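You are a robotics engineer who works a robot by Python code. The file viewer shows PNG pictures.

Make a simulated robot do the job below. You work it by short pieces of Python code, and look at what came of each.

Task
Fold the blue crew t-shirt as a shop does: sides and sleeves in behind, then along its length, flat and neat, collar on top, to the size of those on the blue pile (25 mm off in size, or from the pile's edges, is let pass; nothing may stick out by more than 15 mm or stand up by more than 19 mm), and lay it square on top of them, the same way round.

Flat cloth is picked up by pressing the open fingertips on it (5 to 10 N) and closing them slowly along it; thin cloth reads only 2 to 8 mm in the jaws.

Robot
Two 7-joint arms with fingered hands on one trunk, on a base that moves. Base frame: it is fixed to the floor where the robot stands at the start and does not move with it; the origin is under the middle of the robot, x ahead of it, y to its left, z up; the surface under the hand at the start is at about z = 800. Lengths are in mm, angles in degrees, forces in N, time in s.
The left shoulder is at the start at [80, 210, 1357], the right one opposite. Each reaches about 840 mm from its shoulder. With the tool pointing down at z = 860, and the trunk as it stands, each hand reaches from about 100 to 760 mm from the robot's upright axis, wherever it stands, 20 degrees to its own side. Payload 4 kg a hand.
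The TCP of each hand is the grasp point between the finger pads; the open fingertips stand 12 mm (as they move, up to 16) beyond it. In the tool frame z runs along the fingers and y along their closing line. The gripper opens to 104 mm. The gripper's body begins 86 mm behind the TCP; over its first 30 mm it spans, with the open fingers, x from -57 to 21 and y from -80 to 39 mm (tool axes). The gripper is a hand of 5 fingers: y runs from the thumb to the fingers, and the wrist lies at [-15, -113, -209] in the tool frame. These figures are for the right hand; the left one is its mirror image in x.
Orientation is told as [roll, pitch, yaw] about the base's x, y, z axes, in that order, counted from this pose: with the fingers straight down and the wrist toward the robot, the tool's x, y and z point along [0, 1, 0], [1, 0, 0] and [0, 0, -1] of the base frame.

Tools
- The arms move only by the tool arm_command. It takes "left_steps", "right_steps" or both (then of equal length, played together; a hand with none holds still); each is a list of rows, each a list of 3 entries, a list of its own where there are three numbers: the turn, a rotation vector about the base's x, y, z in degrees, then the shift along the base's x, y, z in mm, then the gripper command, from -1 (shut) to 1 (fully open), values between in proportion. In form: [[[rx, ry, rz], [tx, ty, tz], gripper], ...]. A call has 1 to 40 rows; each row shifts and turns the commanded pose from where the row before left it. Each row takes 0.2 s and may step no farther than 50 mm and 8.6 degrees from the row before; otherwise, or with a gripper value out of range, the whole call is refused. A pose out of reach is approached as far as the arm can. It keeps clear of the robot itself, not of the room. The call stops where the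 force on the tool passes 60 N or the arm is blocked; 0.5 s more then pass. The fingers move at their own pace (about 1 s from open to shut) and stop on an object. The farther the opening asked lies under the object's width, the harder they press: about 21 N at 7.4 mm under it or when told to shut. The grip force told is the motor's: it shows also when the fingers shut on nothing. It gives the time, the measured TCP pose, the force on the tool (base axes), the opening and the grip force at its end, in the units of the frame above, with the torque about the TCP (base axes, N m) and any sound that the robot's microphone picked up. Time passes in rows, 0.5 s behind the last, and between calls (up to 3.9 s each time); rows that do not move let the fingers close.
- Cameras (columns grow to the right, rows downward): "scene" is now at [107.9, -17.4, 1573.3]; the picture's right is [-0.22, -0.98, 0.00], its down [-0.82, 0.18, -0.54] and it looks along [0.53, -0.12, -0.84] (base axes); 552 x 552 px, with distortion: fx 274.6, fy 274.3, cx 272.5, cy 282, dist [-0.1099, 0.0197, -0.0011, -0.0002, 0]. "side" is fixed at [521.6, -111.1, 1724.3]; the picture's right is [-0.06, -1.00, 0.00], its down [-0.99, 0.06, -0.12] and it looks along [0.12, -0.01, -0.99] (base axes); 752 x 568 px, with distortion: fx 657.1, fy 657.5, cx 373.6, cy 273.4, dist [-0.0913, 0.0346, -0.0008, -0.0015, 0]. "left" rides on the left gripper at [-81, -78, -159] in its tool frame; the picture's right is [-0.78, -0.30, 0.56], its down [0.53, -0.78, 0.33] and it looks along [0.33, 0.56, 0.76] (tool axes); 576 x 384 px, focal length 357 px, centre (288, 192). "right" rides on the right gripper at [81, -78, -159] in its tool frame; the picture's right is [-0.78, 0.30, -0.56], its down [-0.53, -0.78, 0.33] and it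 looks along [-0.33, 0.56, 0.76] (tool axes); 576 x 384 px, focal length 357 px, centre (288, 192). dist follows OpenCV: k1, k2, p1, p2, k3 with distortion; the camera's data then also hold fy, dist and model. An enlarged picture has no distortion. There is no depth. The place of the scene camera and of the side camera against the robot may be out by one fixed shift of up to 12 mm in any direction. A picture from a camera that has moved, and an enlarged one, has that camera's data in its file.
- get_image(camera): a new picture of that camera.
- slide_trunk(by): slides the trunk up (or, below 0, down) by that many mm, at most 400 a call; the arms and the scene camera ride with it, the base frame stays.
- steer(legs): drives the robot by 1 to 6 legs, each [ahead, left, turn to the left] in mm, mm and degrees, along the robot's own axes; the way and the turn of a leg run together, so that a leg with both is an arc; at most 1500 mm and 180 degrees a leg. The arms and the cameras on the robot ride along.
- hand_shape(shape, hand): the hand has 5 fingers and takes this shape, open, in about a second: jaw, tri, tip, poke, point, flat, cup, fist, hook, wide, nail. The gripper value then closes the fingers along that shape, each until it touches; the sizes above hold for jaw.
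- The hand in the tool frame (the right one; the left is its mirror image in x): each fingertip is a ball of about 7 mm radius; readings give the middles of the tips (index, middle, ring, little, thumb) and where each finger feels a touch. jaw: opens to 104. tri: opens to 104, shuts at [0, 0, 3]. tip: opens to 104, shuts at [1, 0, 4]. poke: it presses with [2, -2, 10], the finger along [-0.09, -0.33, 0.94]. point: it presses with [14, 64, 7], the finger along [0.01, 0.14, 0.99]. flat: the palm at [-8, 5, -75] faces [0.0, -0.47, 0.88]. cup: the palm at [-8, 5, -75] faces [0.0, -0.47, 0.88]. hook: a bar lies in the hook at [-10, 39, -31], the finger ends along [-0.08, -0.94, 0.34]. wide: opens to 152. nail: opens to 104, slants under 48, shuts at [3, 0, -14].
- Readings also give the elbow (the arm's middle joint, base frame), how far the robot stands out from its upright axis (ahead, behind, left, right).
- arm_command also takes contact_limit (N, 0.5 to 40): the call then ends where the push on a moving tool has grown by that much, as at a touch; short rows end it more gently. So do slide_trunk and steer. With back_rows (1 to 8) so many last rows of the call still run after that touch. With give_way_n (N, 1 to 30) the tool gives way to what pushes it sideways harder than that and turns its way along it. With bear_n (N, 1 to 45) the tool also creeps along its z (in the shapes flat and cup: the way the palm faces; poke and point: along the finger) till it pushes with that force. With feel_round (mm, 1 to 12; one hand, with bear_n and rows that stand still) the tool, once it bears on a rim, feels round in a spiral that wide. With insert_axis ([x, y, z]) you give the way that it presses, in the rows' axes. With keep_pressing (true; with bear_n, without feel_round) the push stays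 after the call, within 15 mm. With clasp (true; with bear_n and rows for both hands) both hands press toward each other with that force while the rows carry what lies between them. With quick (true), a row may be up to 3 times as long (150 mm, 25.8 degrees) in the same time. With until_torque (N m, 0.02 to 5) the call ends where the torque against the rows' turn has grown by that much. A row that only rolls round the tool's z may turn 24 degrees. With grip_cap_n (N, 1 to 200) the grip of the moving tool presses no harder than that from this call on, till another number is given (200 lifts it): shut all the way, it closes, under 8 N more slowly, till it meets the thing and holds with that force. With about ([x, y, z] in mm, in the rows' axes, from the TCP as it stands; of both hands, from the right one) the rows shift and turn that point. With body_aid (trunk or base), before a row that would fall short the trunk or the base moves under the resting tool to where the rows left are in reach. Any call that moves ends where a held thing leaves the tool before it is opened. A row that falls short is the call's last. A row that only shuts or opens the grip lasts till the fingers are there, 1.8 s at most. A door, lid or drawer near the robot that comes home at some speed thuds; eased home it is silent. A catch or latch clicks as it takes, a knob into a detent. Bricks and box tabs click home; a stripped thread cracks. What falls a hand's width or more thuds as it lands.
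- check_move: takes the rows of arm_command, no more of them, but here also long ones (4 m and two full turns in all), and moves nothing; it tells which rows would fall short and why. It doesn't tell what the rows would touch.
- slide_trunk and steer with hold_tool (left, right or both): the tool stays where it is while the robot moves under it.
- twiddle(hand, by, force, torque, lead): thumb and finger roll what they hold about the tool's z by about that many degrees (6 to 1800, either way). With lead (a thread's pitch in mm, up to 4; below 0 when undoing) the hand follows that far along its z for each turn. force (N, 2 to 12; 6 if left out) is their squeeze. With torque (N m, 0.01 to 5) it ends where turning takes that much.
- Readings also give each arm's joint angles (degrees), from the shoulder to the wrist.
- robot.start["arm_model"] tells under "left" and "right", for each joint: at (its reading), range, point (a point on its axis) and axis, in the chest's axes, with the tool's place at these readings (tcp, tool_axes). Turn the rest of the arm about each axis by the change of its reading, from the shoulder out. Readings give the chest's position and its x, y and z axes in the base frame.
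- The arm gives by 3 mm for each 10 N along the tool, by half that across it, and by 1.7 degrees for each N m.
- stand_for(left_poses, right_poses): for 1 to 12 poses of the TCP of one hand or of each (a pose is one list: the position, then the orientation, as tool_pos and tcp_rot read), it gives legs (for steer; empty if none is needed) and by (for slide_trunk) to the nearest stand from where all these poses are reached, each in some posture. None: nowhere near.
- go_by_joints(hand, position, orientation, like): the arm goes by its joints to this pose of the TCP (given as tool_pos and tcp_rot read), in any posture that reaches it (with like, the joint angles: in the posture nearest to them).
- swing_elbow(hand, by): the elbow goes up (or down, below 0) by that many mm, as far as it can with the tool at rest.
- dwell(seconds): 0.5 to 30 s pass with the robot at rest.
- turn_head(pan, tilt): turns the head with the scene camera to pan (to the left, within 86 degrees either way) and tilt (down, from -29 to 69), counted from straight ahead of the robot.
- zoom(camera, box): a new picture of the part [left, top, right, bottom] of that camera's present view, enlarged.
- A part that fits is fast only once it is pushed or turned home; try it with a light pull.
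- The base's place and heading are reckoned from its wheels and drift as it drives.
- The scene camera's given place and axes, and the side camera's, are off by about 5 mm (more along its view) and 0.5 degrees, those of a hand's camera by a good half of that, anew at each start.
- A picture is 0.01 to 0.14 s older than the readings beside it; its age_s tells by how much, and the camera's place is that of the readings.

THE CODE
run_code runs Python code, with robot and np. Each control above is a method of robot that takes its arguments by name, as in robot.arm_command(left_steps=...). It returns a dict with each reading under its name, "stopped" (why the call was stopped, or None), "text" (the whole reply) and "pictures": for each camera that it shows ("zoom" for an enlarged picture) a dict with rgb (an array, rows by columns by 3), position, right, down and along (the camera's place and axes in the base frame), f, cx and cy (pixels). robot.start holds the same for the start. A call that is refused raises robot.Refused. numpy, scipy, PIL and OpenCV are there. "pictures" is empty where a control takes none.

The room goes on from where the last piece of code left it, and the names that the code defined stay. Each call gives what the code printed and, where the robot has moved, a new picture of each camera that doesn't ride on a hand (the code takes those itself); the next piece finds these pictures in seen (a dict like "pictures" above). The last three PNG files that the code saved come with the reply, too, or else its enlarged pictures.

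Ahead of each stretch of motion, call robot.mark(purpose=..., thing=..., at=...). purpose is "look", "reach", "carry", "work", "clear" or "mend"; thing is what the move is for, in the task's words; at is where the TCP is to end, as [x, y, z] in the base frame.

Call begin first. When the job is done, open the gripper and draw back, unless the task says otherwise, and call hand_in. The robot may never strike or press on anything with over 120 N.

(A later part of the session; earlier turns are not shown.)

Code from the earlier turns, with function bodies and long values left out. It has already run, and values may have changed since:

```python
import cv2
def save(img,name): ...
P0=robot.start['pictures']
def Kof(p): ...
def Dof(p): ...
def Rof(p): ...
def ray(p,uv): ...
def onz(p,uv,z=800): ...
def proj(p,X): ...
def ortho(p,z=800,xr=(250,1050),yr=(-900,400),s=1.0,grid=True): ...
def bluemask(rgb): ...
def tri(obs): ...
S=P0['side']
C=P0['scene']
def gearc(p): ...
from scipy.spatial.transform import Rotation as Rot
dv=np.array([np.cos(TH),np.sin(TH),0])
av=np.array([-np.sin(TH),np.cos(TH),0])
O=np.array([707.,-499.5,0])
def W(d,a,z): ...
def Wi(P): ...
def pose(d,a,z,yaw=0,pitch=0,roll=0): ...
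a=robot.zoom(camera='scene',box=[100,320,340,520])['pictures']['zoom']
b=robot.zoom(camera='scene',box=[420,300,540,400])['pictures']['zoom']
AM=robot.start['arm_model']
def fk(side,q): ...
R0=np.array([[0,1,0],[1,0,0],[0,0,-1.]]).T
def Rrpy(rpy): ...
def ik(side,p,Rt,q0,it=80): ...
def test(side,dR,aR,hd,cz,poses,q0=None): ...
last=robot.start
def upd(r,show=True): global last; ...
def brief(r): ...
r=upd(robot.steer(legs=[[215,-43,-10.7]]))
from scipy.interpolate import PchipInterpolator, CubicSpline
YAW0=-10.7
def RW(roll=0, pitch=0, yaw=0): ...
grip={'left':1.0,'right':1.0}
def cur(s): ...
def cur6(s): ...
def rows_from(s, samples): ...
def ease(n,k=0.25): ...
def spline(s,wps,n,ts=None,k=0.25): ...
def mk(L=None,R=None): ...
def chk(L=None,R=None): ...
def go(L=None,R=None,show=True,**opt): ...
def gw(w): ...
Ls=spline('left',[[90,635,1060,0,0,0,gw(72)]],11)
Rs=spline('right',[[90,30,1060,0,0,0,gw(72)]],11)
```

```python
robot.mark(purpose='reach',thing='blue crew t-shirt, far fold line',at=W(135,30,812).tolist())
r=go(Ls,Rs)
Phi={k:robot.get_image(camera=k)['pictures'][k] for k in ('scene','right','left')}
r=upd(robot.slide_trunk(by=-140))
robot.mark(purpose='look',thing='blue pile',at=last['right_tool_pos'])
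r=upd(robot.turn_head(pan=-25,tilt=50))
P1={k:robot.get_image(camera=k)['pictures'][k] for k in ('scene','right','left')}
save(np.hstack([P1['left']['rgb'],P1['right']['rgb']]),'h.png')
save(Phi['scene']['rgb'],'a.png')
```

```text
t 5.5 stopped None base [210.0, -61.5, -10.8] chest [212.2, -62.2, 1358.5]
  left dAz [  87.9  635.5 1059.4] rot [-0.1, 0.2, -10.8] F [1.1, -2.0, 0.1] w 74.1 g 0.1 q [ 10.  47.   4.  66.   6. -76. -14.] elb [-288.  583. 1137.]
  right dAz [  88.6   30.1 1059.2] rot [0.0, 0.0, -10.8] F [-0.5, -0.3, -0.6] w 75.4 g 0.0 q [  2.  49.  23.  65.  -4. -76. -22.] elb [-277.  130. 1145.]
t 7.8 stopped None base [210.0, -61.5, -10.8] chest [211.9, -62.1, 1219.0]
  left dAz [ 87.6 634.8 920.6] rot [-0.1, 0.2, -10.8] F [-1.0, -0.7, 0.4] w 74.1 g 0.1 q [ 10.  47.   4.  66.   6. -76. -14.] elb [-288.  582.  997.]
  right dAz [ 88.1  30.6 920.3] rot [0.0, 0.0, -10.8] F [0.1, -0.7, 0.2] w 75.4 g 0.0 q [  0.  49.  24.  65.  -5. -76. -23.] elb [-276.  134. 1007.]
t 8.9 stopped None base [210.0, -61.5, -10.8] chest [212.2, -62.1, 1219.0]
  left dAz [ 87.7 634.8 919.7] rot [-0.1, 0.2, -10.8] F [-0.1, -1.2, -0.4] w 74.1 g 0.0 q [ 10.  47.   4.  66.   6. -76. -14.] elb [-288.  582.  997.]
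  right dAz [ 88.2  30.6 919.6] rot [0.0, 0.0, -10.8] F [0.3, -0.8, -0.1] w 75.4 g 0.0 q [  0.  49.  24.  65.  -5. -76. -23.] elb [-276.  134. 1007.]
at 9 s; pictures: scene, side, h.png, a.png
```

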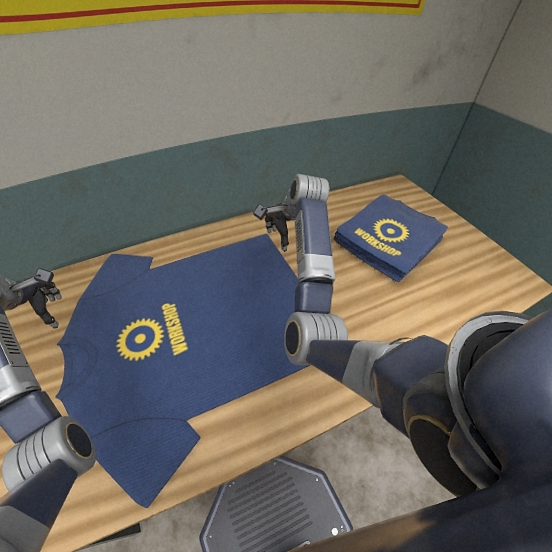

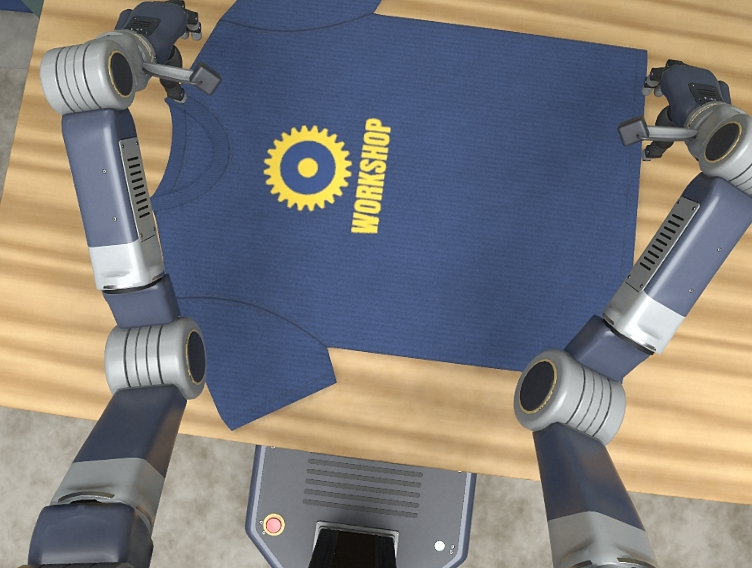

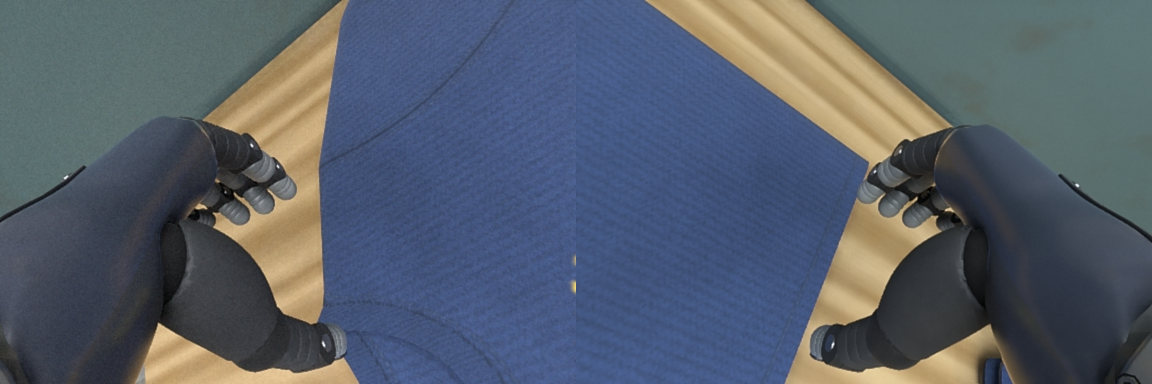

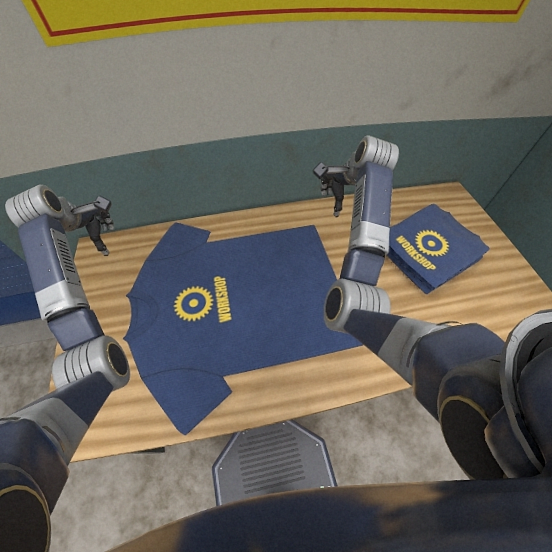

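```python
Z1=robot.zoom(camera='scene',box=[325,175,455,305])['pictures']['zoom']
save(cv2.resize(Z1['rgb'],None,fx=2,fy=2,interpolation=cv2.INTER_CUBIC),'a.png')
def orthoW(p,z=802,dr=(-420,420),ar=(-800,930),s=0.7,grid=100):
    ds=np.arange(dr[1],dr[0],-1/s); as_=np.arange(ar[1],ar[0],-1/s)
    D,A=np.meshgrid(ds,as_,indexing='ij')
    X=O+D.reshape(-1,1)*dv+A.reshape(-1,1)*av+np.array([0,0,z])
    uv=proj(p,X).astype(np.float32)
    c=(X-np.array(p['position']))@Rof(p).T
    bad=(c[:,2]<1)|((c[:,0]**2+c[:,1]**2)>4*c[:,2]**2)
    uv[bad]=-10
    im=cv2.remap(np.ascontiguousarray(p['rgb']),uv[:,0].reshape(D.shape),uv[:,1].reshape(D.shape),cv2.INTER_CUBIC)
    if grid:
        ov=im.copy()
        gd=range(int(np.ceil(dr[0]/grid))*grid,int(dr[1]),grid); ga=range(int(np.ceil(ar[0]/grid))*grid,int(ar[1]),grid)
        for x in gd:
            r=int(round((dr[1]-x)*s)); cv2.line(ov,(0,r),(im.shape[1],r),(255,255,255),1)
        for y in ga:
            c=int(round((ar[1]-y)*s)); cv2.line(ov,(c,0),(c,im.shape[0]),(255,255,255),1)
        im=cv2.addWeighted(ov,0.25,im,0.75,0)
        for x in gd: cv2.putText(im,str(x),(2,int((dr[1]-x)*s)-2),0,0.4,(255,0,0),1)
        for y in ga: cv2.putText(im,str(y),(int((ar[1]-y)*s)+2,12),0,0.4,(255,0,0),1)
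    return im
print(gearc(Phi['scene']),gearc(P1['scene']),gearc(Z1))
save(orthoW(Z1,z=845,dr=(-250,300),ar=(-650,-100),s=1.8,grid=50),'o.png')
```

```text
[(array([93. ,  2.5]), np.int32(20)), (array([308.7,   2. ]), np.int32(11)), (array([335.1,   2.1]), np.int32(11)), (array([367.9,   3.4]), np.int32(18)), (array([46.8,  6. ]), np.int32(23)), (array([116.9,   6.3]), np.int32(37)), (array([225. ,   6.9]), np.int32(11)), (array([67. , 12.8]), np.int32(88)), (array([93.2,  9.8]), np.int32(26)), (array([52.8, 15.1]), np.int32(65)), (array([281.2,  17. ]), np.int32(33)), (array([292.2,  15.8]), np.int32(13)), (array([42.8, 33. ]), np.int32(14)), (array([82.1, 36.4]), np.int32(30)), (array([49.1, 39.4]), np.int32(36)), (array([57.6, 39.7]), np.int32(21)), (array([431.4, 242.9]), np.int32(179)), (array([400.7, 239.5]), np.int32(15)), (array([410.6, 249.6]), np.int32(42)), (array([422.8, 260.6]), np.int32(16)), (array([192.9, 303.8]), np.int32(318)), (array([193.1, 302.6]), np.int32(32)), (array([224.7, 316.4]), np.int32(46))] [(array([233.4,   8.5]), np.int32(22)), (array([240.8,   9.9]), np.int32(15)), (array([390.5, 230. ]), np.int32(142)), (array([359.1, 231.7]), np.int32(14)), (array([371.6, 239.9]), np.int32(36)), (array([140. , 339.6]), np.int32(481)), (array([139.7, 338.1]), np.int32(46)), (array([179.5, 347.5]), np.int32(74))] [(array([138.3, 253.6]), np.int32(498)), (array([264.6, 248. ]), np.int32(443)), (array([162.2, 269.1]), np.int32(368)), (array([181.7, 282.3]), np.int32(440)), (array([199.2, 295.8]), np.int32(406)), (array([220.3, 306.9]), np.int32(330)), (array([242.9, 316.4]), np.int32(393)), (array([266.6, 326.6]), np.int32(371))]
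at 9 s; pictures: a.png, o.png
```

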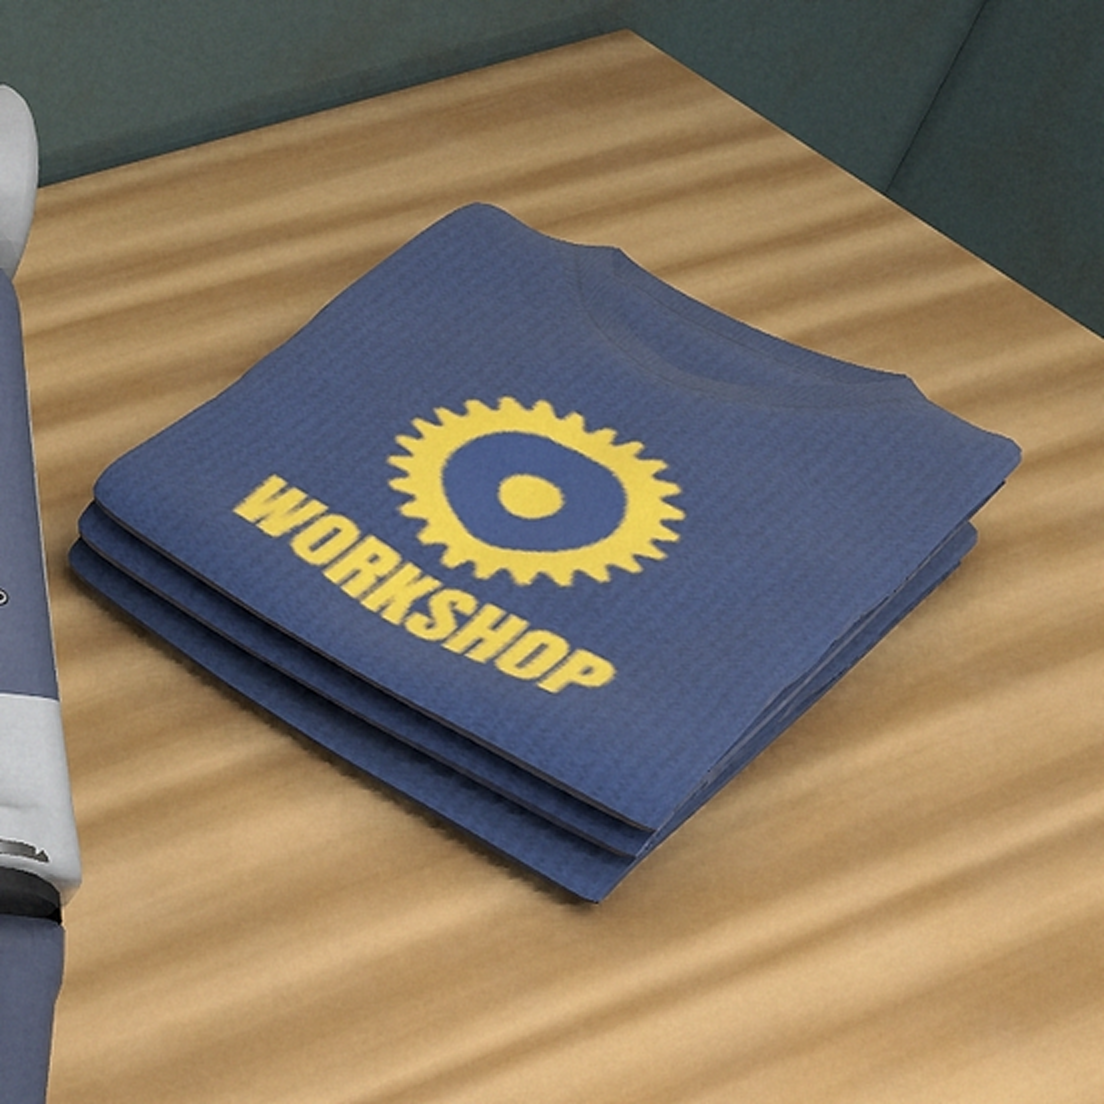

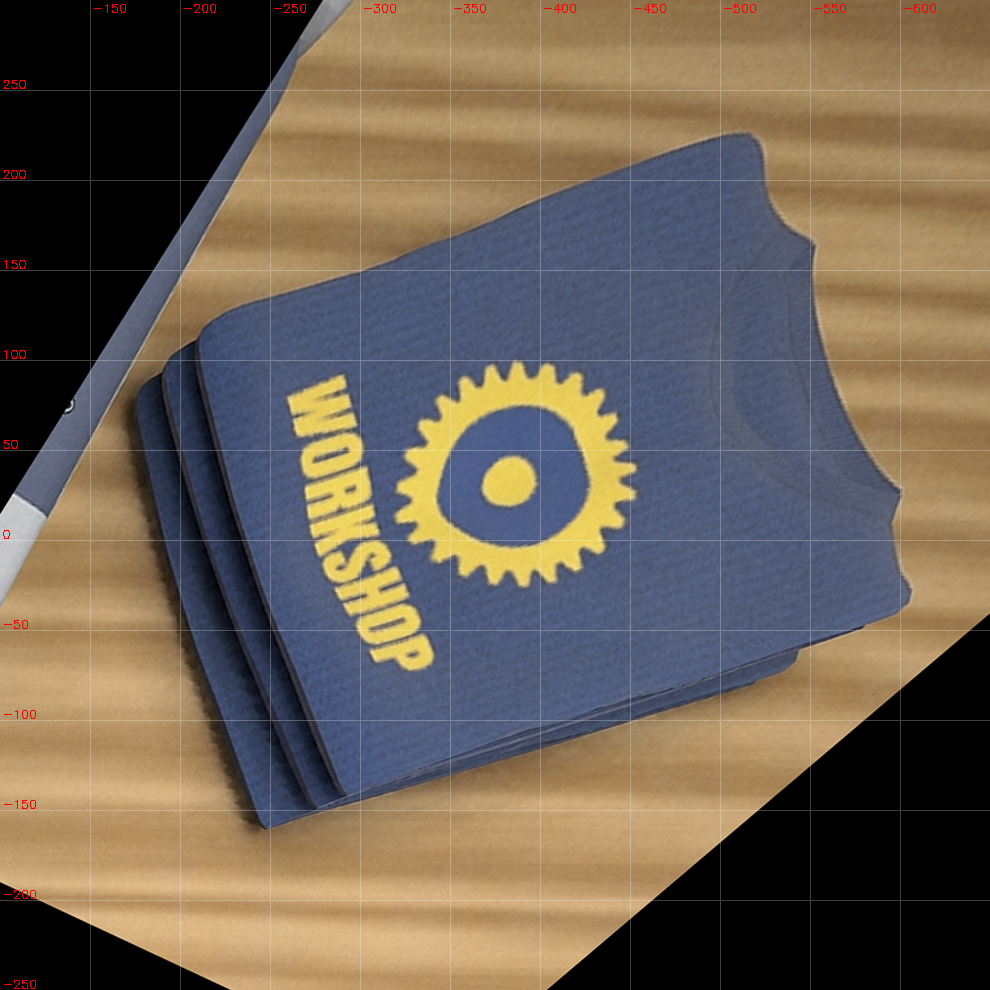

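```python
def yel(p):
    f=p['rgb'].astype(float); return np.clip((f[...,0]+f[...,1])/2-f[...,2],-60,160)
# match the print between views on planes of different heights
def score(pa,pb,z,c,h=110):
    A=orthoW(pa,z,(c[0]-h,c[0]+h),(c[1]-h,c[1]+h),1,0).astype(np.float32); B=orthoW(pb,z,(c[0]-h,c[0]+h),(c[1]-h,c[1]+h),1,0).astype(np.float32)
    fa=cv2.GaussianBlur(A[...,1],(0,0),3); fb=cv2.GaussianBlur(B[...,1],(0,0),3)
    res=cv2.matchTemplate(fa,fb[25:-25,25:-25],cv2.TM_CCOEFF_NORMED); _,m,_,loc=cv2.minMaxLoc(res)
    return round(m,3),(loc[0]-25,loc[1]-25)
for z in (820,830,840,850,860,870): print(z,score(Z1,Phi['scene'],z,(20,-365)))
for z in (790,800,810): print('shirt',z,score(P1['scene'],Phi['scene'],z,(0,450)),score(S,Phi['scene'],z,(0,450)),score(P0['scene'],Phi['scene'],z,(0,450)))
def cross(im,s,dr,ar,pts,col=(255,0,0)):
    im=np.ascontiguousarray(im)
    for d,a in pts: cv2.drawMarker(im,(int(round((ar[1]-a)*s)),int(round((dr[1]-d)*s))),col,cv2.MARKER_CROSS,9,1)
    return im
outl=[(-250,0),(250,0),(251,415),(300,397),(382,530),(212,643),(78,705),(-78,705),(-212,643),(-382,530),(-300,397),(-251,415)]
ims=[]
for P in (Phi,P1):
    a=cross(orthoW(P['left'],803,(0,400),(450,750),1.3,50),1.3,(0,400),(450,750),outl)
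    b=cross(orthoW(P['right'],803,(0,400),(-100,200),1.3,50),1.3,(0,400),(-100,200),outl)
    ims.append(np.hstack([a,b]))
save(np.vstack(ims),'h.png')
save(cross(orthoW(Phi['scene'],803,s=0.7),0.7,(-420,420),(-800,930),outl),'o.png')
```

```text
820 (0.993, (7, -3))
830 (0.991, (5, -2))
840 (0.994, (4, 0))
850 (0.995, (2, 1))
860 (0.994, (1, 2))
870 (0.996, (-1, 4))
shirt 790 (0.993, (0, -2)) (0.996, (3, 9)) (0.995, (-2, -5))
shirt 800 (0.993, (1, 0)) (0.997, (2, 6)) (0.995, (-3, -2))
shirt 810 (0.993, (1, 1)) (0.995, (2, 3)) (0.995, (-3, 1))
at 9 s; pictures: h.png, o.png
```

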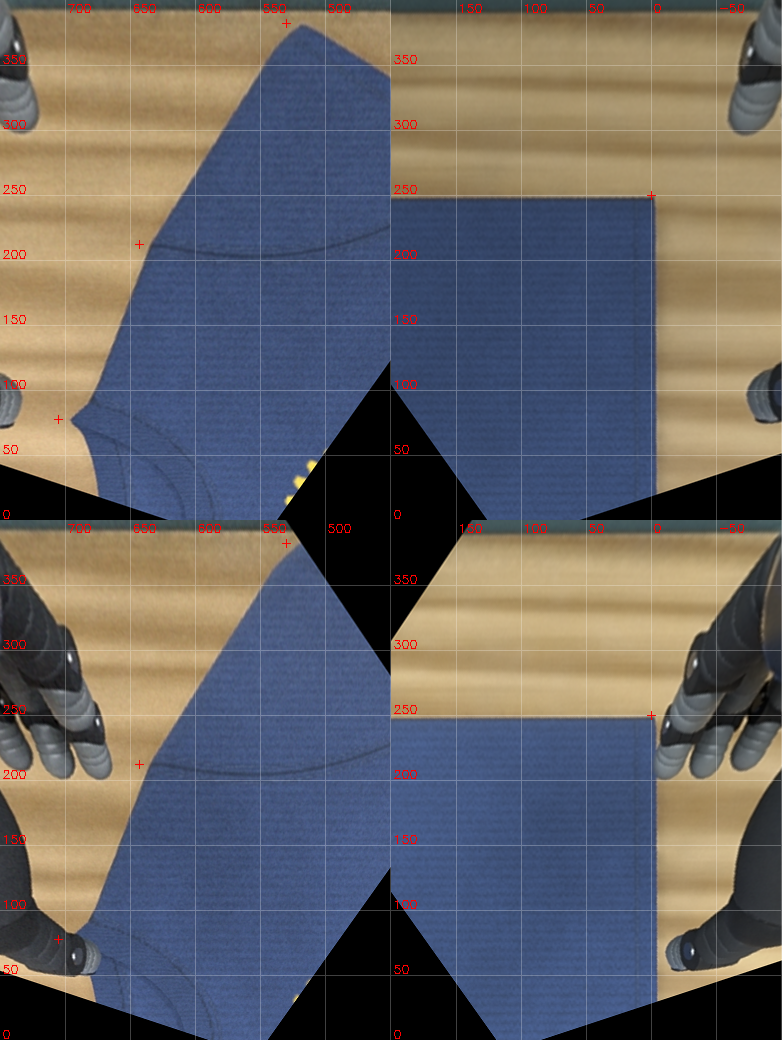

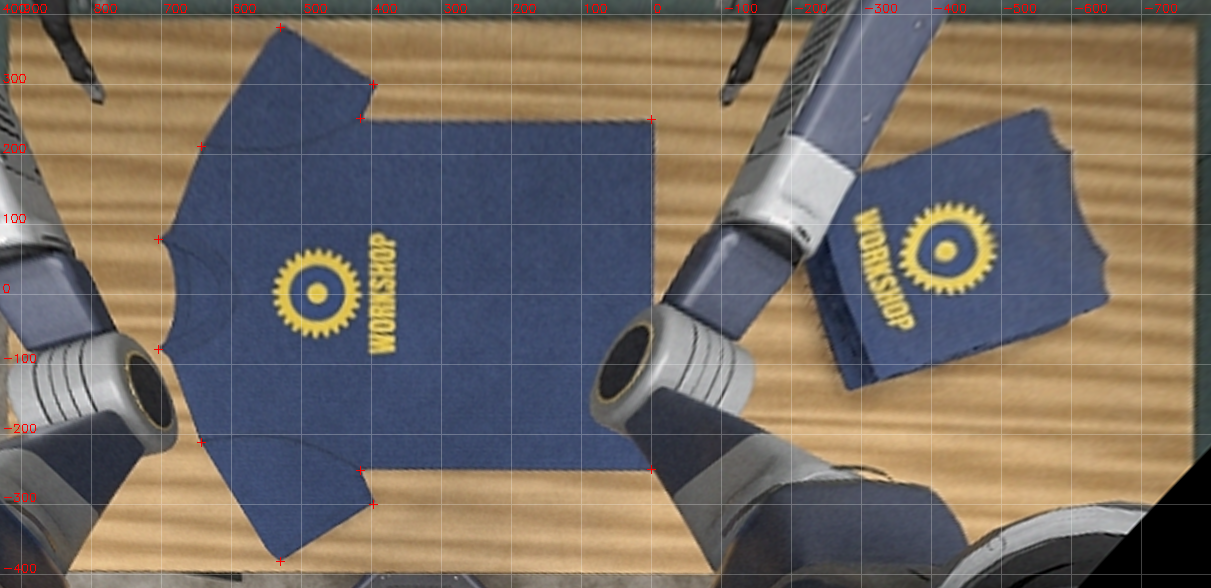

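```python
print(last['left_fingertips'],last['right_fingertips'])
g0=gw(72)
robot.mark(purpose='reach',thing='blue crew t-shirt, far fold line at shoulder and hem',at=W(137,25,815).tolist())
Ls=spline('left',[[130,628,860,0,0,0,g0],[138,627,823,0,0,0,g0]],7)
Rs=spline('right',[[130,26,860,0,0,0,g0],[138,25,823,0,0,0,g0]],7)
t=robot.check_move(**mk(Ls,Rs))['text']; print(t)
if t.startswith('every'):
    r=go(Ls,Rs)
    still=lambda g,n:[[[0,0,0],[0,0,0],g]]*n
    r=upd(robot.arm_command(left_steps=still(g0,6),right_steps=still(g0,6),bear_n=7))
    print(r['text'])
def hands(name='h.png'):
    global PH
    PH={k:robot.get_image(camera=k)['pictures'][k] for k in ('right','left')}
    save(np.hstack([PH['left']['rgb'],PH['right']['rgb']]),name)
hands()
```

```text
[[-6.2, 43.6, 3.9], [11.0, 42.5, 4.2], [26.2, 44.0, 0.7], [42.4, 45.0, -13.6], [-0.2, -43.2, 2.5]] [[6.3, 43.0, 4.8], [-10.6, 43.0, 4.3], [-27.1, 43.6, 0.3], [-43.4, 45.2, -12.6], [-0.4, -43.9, 3.7]]
every row is in reach
left fingertips at the last pose, as now bent (base frame): [[1001.0, 78.0, 819.0], [1004.0, 94.0, 819.0], [1008.0, 110.0, 823.0], [1011.0, 125.0, 837.0], [917.0, 99.0, 820.0]]
right fingertips at the last pose, as now bent (base frame): [[890.0, -503.0, 819.0], [887.0, -520.0, 819.0], [885.0, -535.0, 823.0], [883.0, -551.0, 836.0], [804.0, -493.0, 819.0]]
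t 10.7 stopped None base [210.0, -61.5, -10.8] chest [212.3, -62.2, 1219.0]
  left dAz [138.1 627.5 823.3] rot [0.1, -0.3, -10.8] F [-0.2, -0.7, 0.1] w 74.1 g 0.0 q [  9.  51.   4.  39.   6. -53. -15.] elb [-272.  581. 1013.]
  right dAz [138.5  24.5 822.9] rot [0.0, 0.0, -10.8] F [-1.4, 0.1, -0.8] w 75.6 g 0.0 q [  5.  54.  24.  36.  -5. -53. -24.] elb [-259.  114. 1026.]
t 12.4 stopped None base [210.0, -61.5, -10.8] chest [210.4, -61.8, 1219.1]
  left dAz [138.1 627.3 812.1] rot [0.1, -0.3, -10.7] F [-2.9, -1.6, 8.5] w 65.5 g 1.1 q [  9.  51.   4.  36.   6. -51. -15.] elb [-271.  581. 1014.]
  right dAz [138.9  24.7 813.5] rot [-0.1, -0.3, -10.8] F [-0.4, 0.2, 6.7] w 57.1 g 1.6 q [  6.  54.  24.  34.  -4. -50. -24.] elb [-258.  112. 1026.]
time_s: 12.4
left_tool_pos: [959.2, 91.2, 812.1]
left_tcp_rot: [0.1, -0.3, -10.7]
left_force: [-2.9, -1.6, 8.5]
left_mean force: [-1.25, -0.88, 3.74]
left_ft_torque: [0.31, 0.02, 0.1]
left_width: 65.5
left_grasp_force: 1.1
left_shape: jaw
left_fingertips: [[-6.9, 39.0, 5.1], [10.8, 39.4, 4.3], [26.7, 35.8, -0.1], [43.7, 37.4, -13.3], [-0.3, -40.6, 2.8]]
left_joint angles: [9.2, 51.1, 3.9, 36.2, 5.8, -50.9, -14.8]
left_elbow: [549.0, 122.0, 1014.0]
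right_tool_pos: [848.1, -501.0, 813.5]
right_tcp_rot: [-0.1, -0.3, -10.8]
right_force: [-0.4, 0.2, 6.7]
right_mean force: [-0.76, 0.05, 3.19]
right_ft_torque: [0.05, -0.19, -0.07]
right_width: 57.1
right_grasp_force: 1.6
right_shape: jaw
right_fingertips: [[6.2, 34.9, 3.7], [-10.1, 36.1, 3.2], [-26.7, 32.0, 0.1], [-43.1, 32.4, -12.3], [0.1, -36.7, 3.1]]
right_joint angles: [5.8, 53.8, 23.5, 33.7, -4.5, -50.5, -24.2]
right_elbow: [474.0, -341.0, 1026.0]
left joints allow a turn about the tool's z of: [30.0, -60.0]
right joints allow a turn about the tool's z of: [60.0, -30.0]
trunk travel left (down, up): [-592.0, 248.0]
robot x, y, heading: [210.0, -61.5, -10.8]
stands out: [780.0, 270.0, 350.0, 380.0]
chest position: [210.4, -61.8, 1219.1]
chest axes: [[0.9825, -0.1862, -0.0001], [0.1862, 0.9825, 0.0], [0.0001, 0.0, 1.0]]
head pan, tilt: [-25.1, 49.9]
at 12 s; pictures: scene, side, h.png
```

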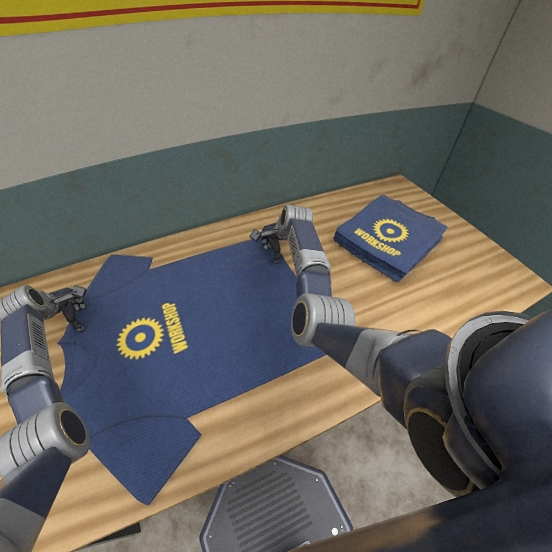

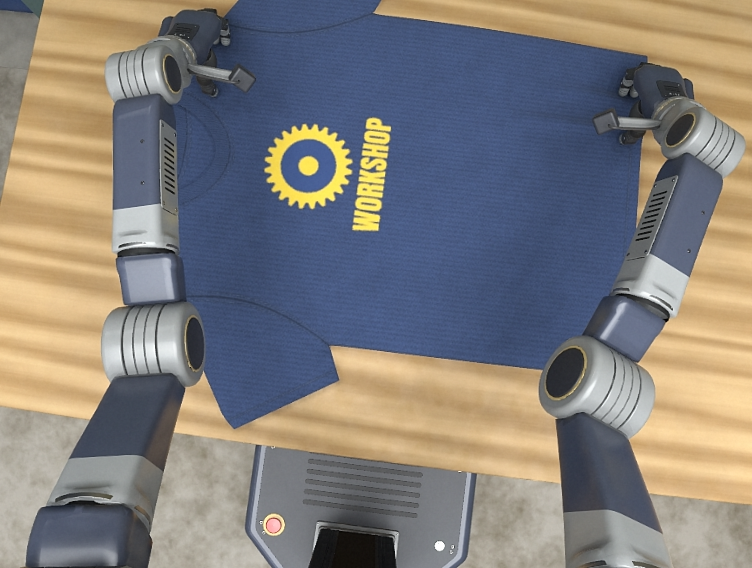

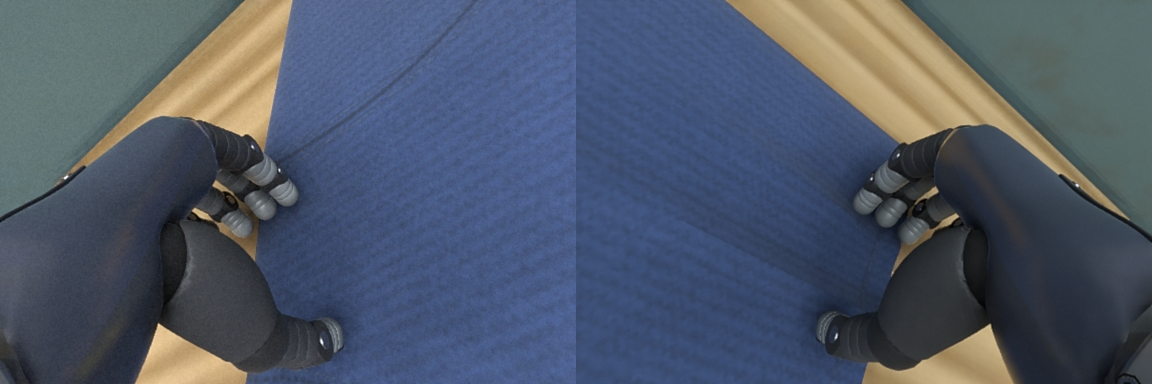

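```python
robot.mark(purpose='work',thing='blue crew t-shirt, pinch the far fold line',at=W(138,25,813).tolist())
gl=np.r_[np.linspace(gw(62),-1,11),-1,-1]; gr=np.r_[np.linspace(gw(56),-1,11),-1,-1]
r=upd(robot.arm_command(left_steps=[[[0,0,0],[0,0,0],float(g)] for g in gl],right_steps=[[[0,0,0],[0,0,0],float(g)] for g in gr],bear_n=7))
grip['left']=grip['right']=-1.0
print(r['text'])
hands()
```

```text
t 18.7 stopped None base [210.0, -61.5, -10.8] chest [210.5, -61.9, 1219.0]
  left dAz [139.7 627.6 811.8] rot [0.0, -0.9, -10.7] F [-0.6, -1.5, 7.0] w 9.7 g 21.4 q [  9.  51.   4.  36.   6. -50. -15.] elb [-272.  581. 1014.]
  right dAz [139.4  23.5 813.1] rot [-0.1, -0.7, -11.0] F [1.6, -1.5, 7.6] w 9.4 g 20.7 q [  6.  54.  24.  34.  -4. -50. -24.] elb [-259.  112. 1025.]
time_s: 18.7
left_tool_pos: [960.8, 91.2, 811.8]
left_tcp_rot: [0.0, -0.9, -10.7]
left_force: [-0.6, -1.5, 7.0]
left_mean force: [-0.45, -1.65, 6.73]
left_ft_torque: [0.15, -0.12, -0.12]
left_width: 9.7
left_grasp_force: 21.4
left_shape: jaw
left_fingertips: [[-6.9, 12.8, 3.8], [11.6, 10.2, 2.7], [26.8, 7.2, 0.9], [42.9, 9.1, -11.9], [-2.2, -4.1, -0.1]]
left_joint angles: [9.2, 51.0, 4.0, 36.2, 6.2, -50.2, -15.1]
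left_elbow: [548.0, 122.0, 1014.0]
right_tool_pos: [848.3, -502.3, 813.1]
right_tcp_rot: [-0.1, -0.7, -11.0]
right_force: [1.6, -1.5, 7.6]
right_mean force: [0.45, -0.49, 6.96]
right_ft_torque: [0.07, -0.06, -0.02]
right_width: 9.4
right_grasp_force: 20.7
right_shape: jaw
right_fingertips: [[7.1, 10.8, 2.7], [-10.9, 12.2, 2.6], [-27.5, 8.1, 1.0], [-42.9, 9.4, -12.4], [2.1, -5.8, 0.6]]
right_joint angles: [5.8, 53.6, 23.5, 34.0, -4.2, -50.1, -24.4]
right_elbow: [473.0, -341.0, 1025.0]
left joints allow a turn about the tool's z of: [30.0, -60.0]
right joints allow a turn about the tool's z of: [60.0, -30.0]
trunk travel left (down, up): [-592.0, 248.0]
robot x, y, heading: [210.0, -61.5, -10.8]
stands out: [760.0, 270.0, 350.0, 380.0]
chest position: [210.5, -61.9, 1219.0]
chest axes: [[0.9825, -0.1862, -0.0002], [0.1862, 0.9825, 0.0], [0.0002, 0.0, 1.0]]
head pan, tilt: [-25.1, 49.9]
at 19 s; pictures: scene, side, h.png
```

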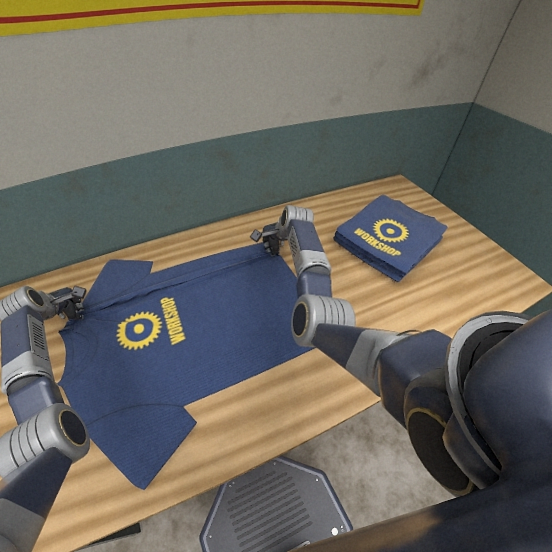

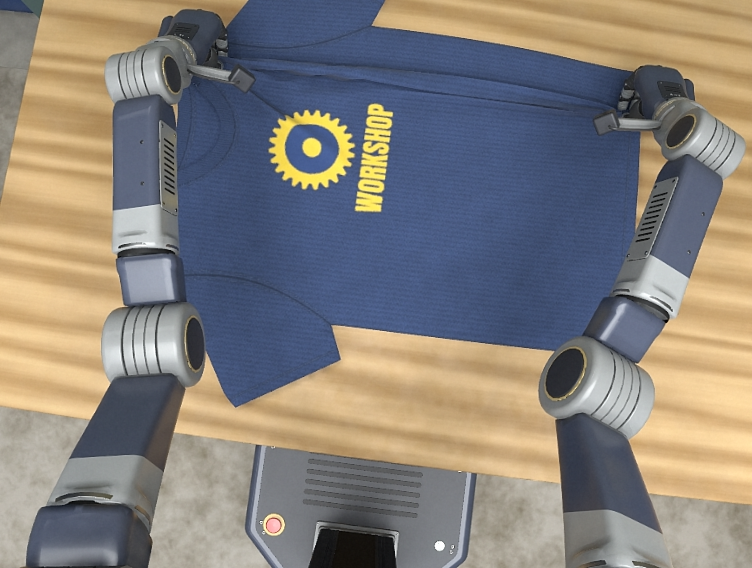

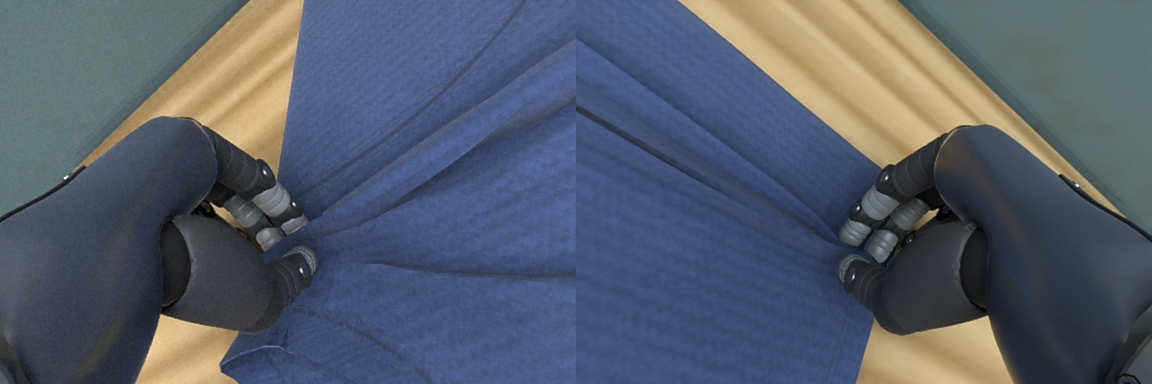

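```python
robot.mark(purpose='work',thing='blue crew t-shirt, lift by the fold line to turn it face down with one side folded in',at=W(235,22,1335).tolist())
Ls=spline('left',[[140,629,860,0,-3,0,-1],[150,630,990,0,-14,0,-1]],10)
Rs=spline('right',[[140,22,860,0,-3,0,-1],[150,21,990,0,-14,0,-1]],10)
t=robot.check_move(**mk(Ls,Rs))['text']; print(t[:200])
if t.startswith('every'):
    r=go(Ls,Rs)
hands()
a=robot.zoom(camera='scene',box=[0,130,330,460])['pictures']['zoom']; save(a['rgb'],'a.png')
```

```text
every row is in reach
left fingertips at the last pose, as now bent (base frame): [[981.0, 84.0, 984.0], [983.0, 101.0, 984.0], [983.0, 117.0, 986.0], [984.0, 133.0, 998.0], [966.0, 91.0, 984.0]]
righ
t 21.2 stopped None base [210.0, -61.5, -10.8] chest [212.2, -62.3, 1219.0]
  left dAz [148.9 629.8 984.9] rot [0.0, -13.3, -10.7] F [-0.5, -1.3, -1.2] w 5.7 g 20.4 q [  9.  52.   4.  63.   8. -66. -14.] elb [-268.  582. 1018.]
  right dAz [148.6  22.5 983.7] rot [-0.3, -13.3, -10.0] F [-0.1, 2.3, -1.2] w 6.7 g 21.2 q [  3.  55.  23.  61.   1. -66. -25.] elb [-256.  124. 1029.]
at 23 s; pictures: scene, side, h.png, a.png
```

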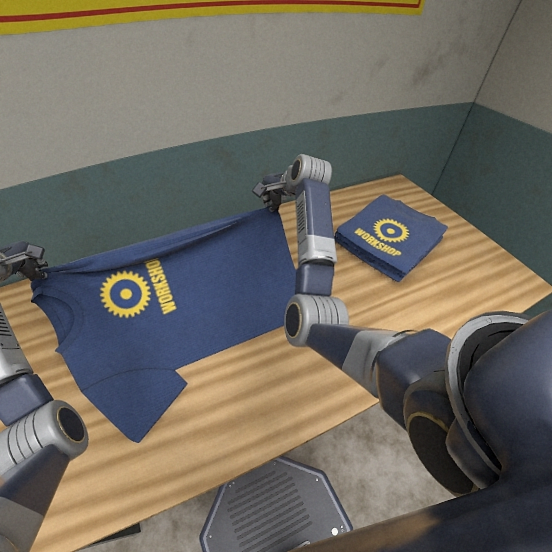

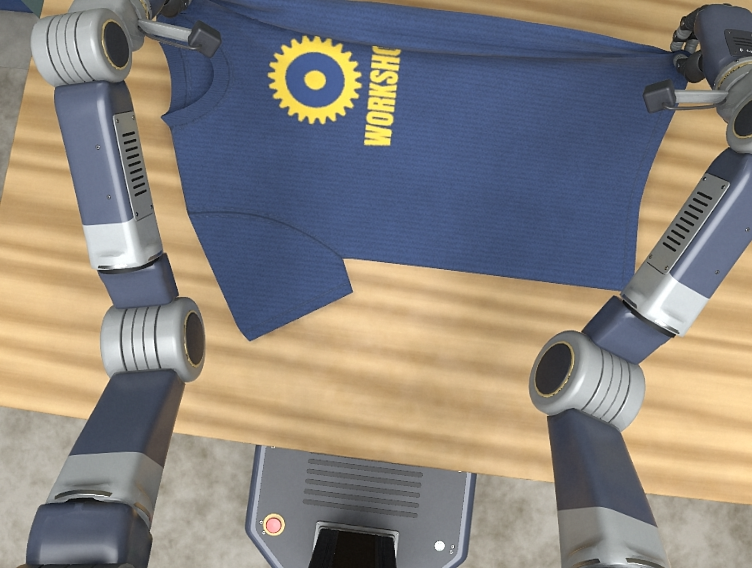

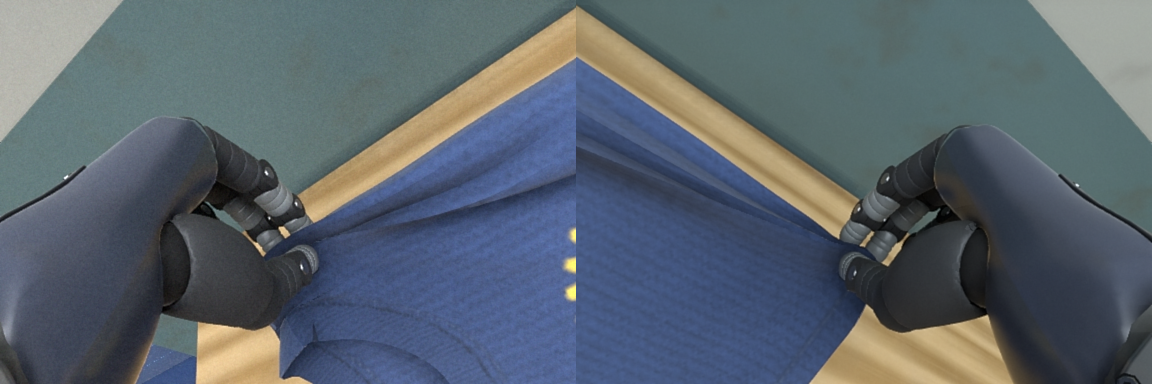

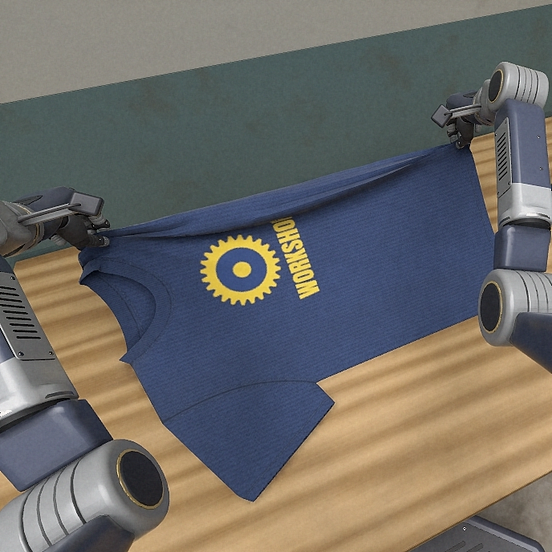

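```python
a=robot.zoom(camera='left',box=[220,170,460,330])['pictures']['zoom']
b=robot.zoom(camera='right',box=[116,170,356,330])['pictures']['zoom']
save(np.hstack([a['rgb'],b['rgb']]),'h.png')
def enh(im,g=2.2):
    f=im.astype(float); m=np.array([60,80,130.]); return np.clip((f-m)*g+m*1.3,0,255)
c=robot.zoom(camera='side',box=[150,0,450,150])['pictures']['zoom']
d=robot.zoom(camera='side',box=[420,0,720,150])['pictures']['zoom']
save(enh(np.hstack([c['rgb'][100:480],d['rgb'][100:480]])),'a.png')
e=robot.zoom(camera='scene',box=[20,220,160,360])['pictures']['zoom']
f=robot.zoom(camera='scene',box=[160,170,300,310])['pictures']['zoom']
save(enh(np.hstack([e['rgb'],f['rgb']])),'b.png')
print(last['text'])
```

```text
time_s: 21.2
left_tool_pos: [970.2, 91.7, 984.9]
left_tcp_rot: [0.0, -13.3, -10.7]
left_force: [-0.5, -1.3, -1.2]
left_ft_torque: [-0.01, 0.08, -0.24]
left_width: 5.7
left_grasp_force: 20.4
left_shape: jaw
left_fingertips: [[-7.2, 12.1, 4.9], [10.5, 10.0, 3.7], [27.4, 5.6, 1.0], [42.4, 7.3, -12.2], [-2.9, -3.9, 1.3]]
left_joint angles: [9.2, 52.0, 4.5, 63.1, 7.5, -65.7, -13.5]
left_elbow: [552.0, 122.0, 1018.0]
right_tool_pos: [857.2, -505.0, 983.7]
right_tcp_rot: [-0.3, -13.3, -10.0]
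right_force: [-0.1, 2.3, -1.2]
right_ft_torque: [-0.2, -0.16, -0.21]
right_width: 6.7
right_grasp_force: 21.2
right_shape: jaw
right_fingertips: [[5.4, 11.9, 4.3], [-10.7, 10.1, 4.6], [-27.0, 6.0, -0.4], [-43.5, 6.9, -11.9], [0.8, -5.0, 0.9]]
right_joint angles: [2.7, 54.7, 22.8, 61.2, 0.6, -66.1, -25.4]
right_elbow: [479.0, -330.0, 1029.0]
left joints allow a turn about the tool's z of: [70.0, -100.0]
right joints allow a turn about the tool's z of: [100.0, -60.0]
trunk travel left (down, up): [-592.0, 248.0]
robot x, y, heading: [210.0, -61.5, -10.8]
stands out: [760.0, 270.0, 360.0, 380.0]
chest position: [212.2, -62.3, 1219.0]
chest axes: [[0.9825, -0.1862, -0.0018], [0.1862, 0.9825, 0.0001], [0.0017, -0.0004, 1.0]]
head pan, tilt: [-25.1, 49.9]
at 30 s; pictures: h.png, a.png, b.png
```

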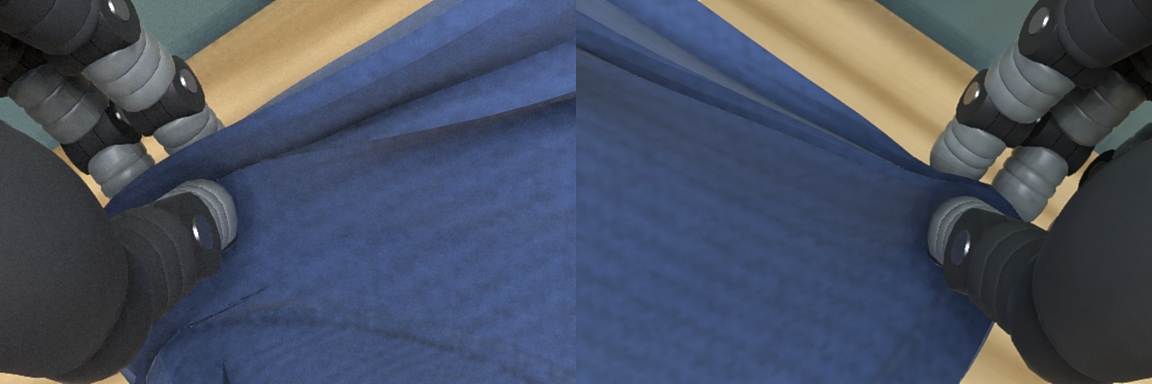

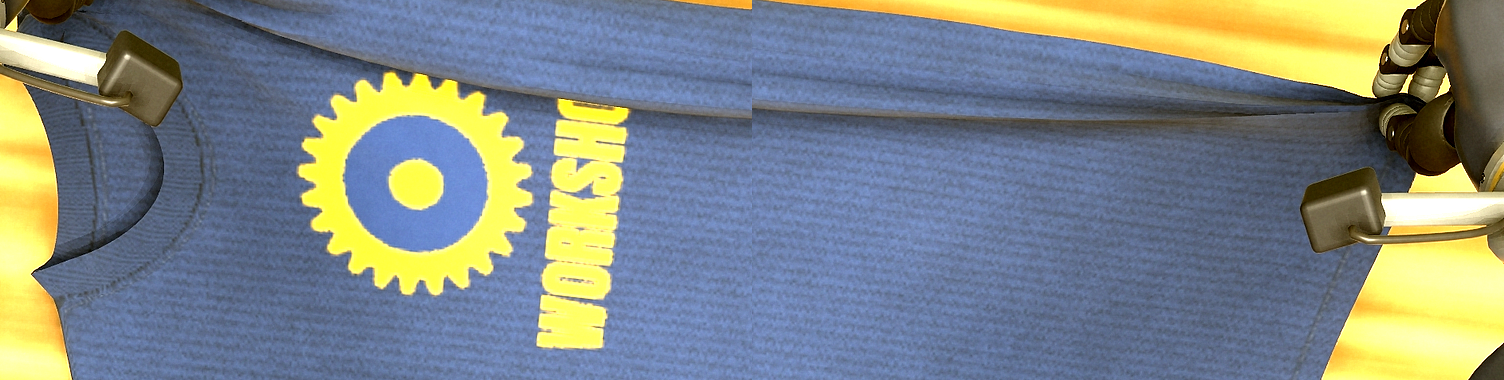

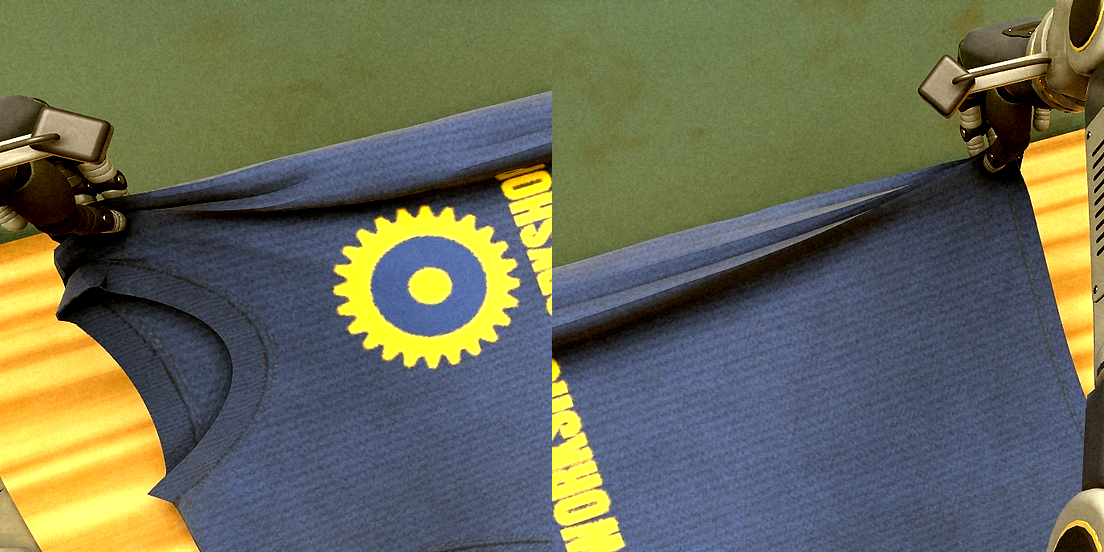

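```python
Ls=spline('left',[[175,632,1150,0,-27,0,-1],[235,632,1335,0,-45,0,-1]],15)
Rs=spline('right',[[175,19,1150,0,-27,0,-1],[235,19,1335,0,-45,0,-1]],15)
t=robot.check_move(**mk(Ls,Rs))['text']; print(t[:200])
if t.startswith('every'):
    r=go(Ls,Rs)
hands()
a=robot.zoom(camera='scene',box=[0,20,380,400])['pictures']['zoom']; save(a['rgb'],'a.png')
```

```text
every row is in reach
left fingertips at the last pose, as now bent (base frame): [[1066.0, 69.0, 1341.0], [1067.0, 87.0, 1339.0], [1065.0, 104.0, 1339.0], [1060.0, 121.0, 1348.0], [1053.0, 75.0, 1331
t 38.5 stopped None base [210.0, -61.5, -10.8] chest [212.7, -62.3, 1218.3]
  left dAz [ 236.3  632.  1334.5] rot [-0.1, -44.7, -10.3] F [-2.0, -1.5, -0.8] w 5.7 g 21.2 q [  9.  88.   5.  46.  10. -53. -13.] elb [-193.  593. 1185.]
  right dAz [ 235.4   18.9 1335.1] rot [0.6, -45.0, -11.2] F [-1.3, 1.6, -0.5] w 6.5 g 20.5 q [  6.  90.  20.  44.   4. -53. -23.] elb [-190.  103. 1196.]
at 40 s; pictures: scene, side, h.png, a.png
```

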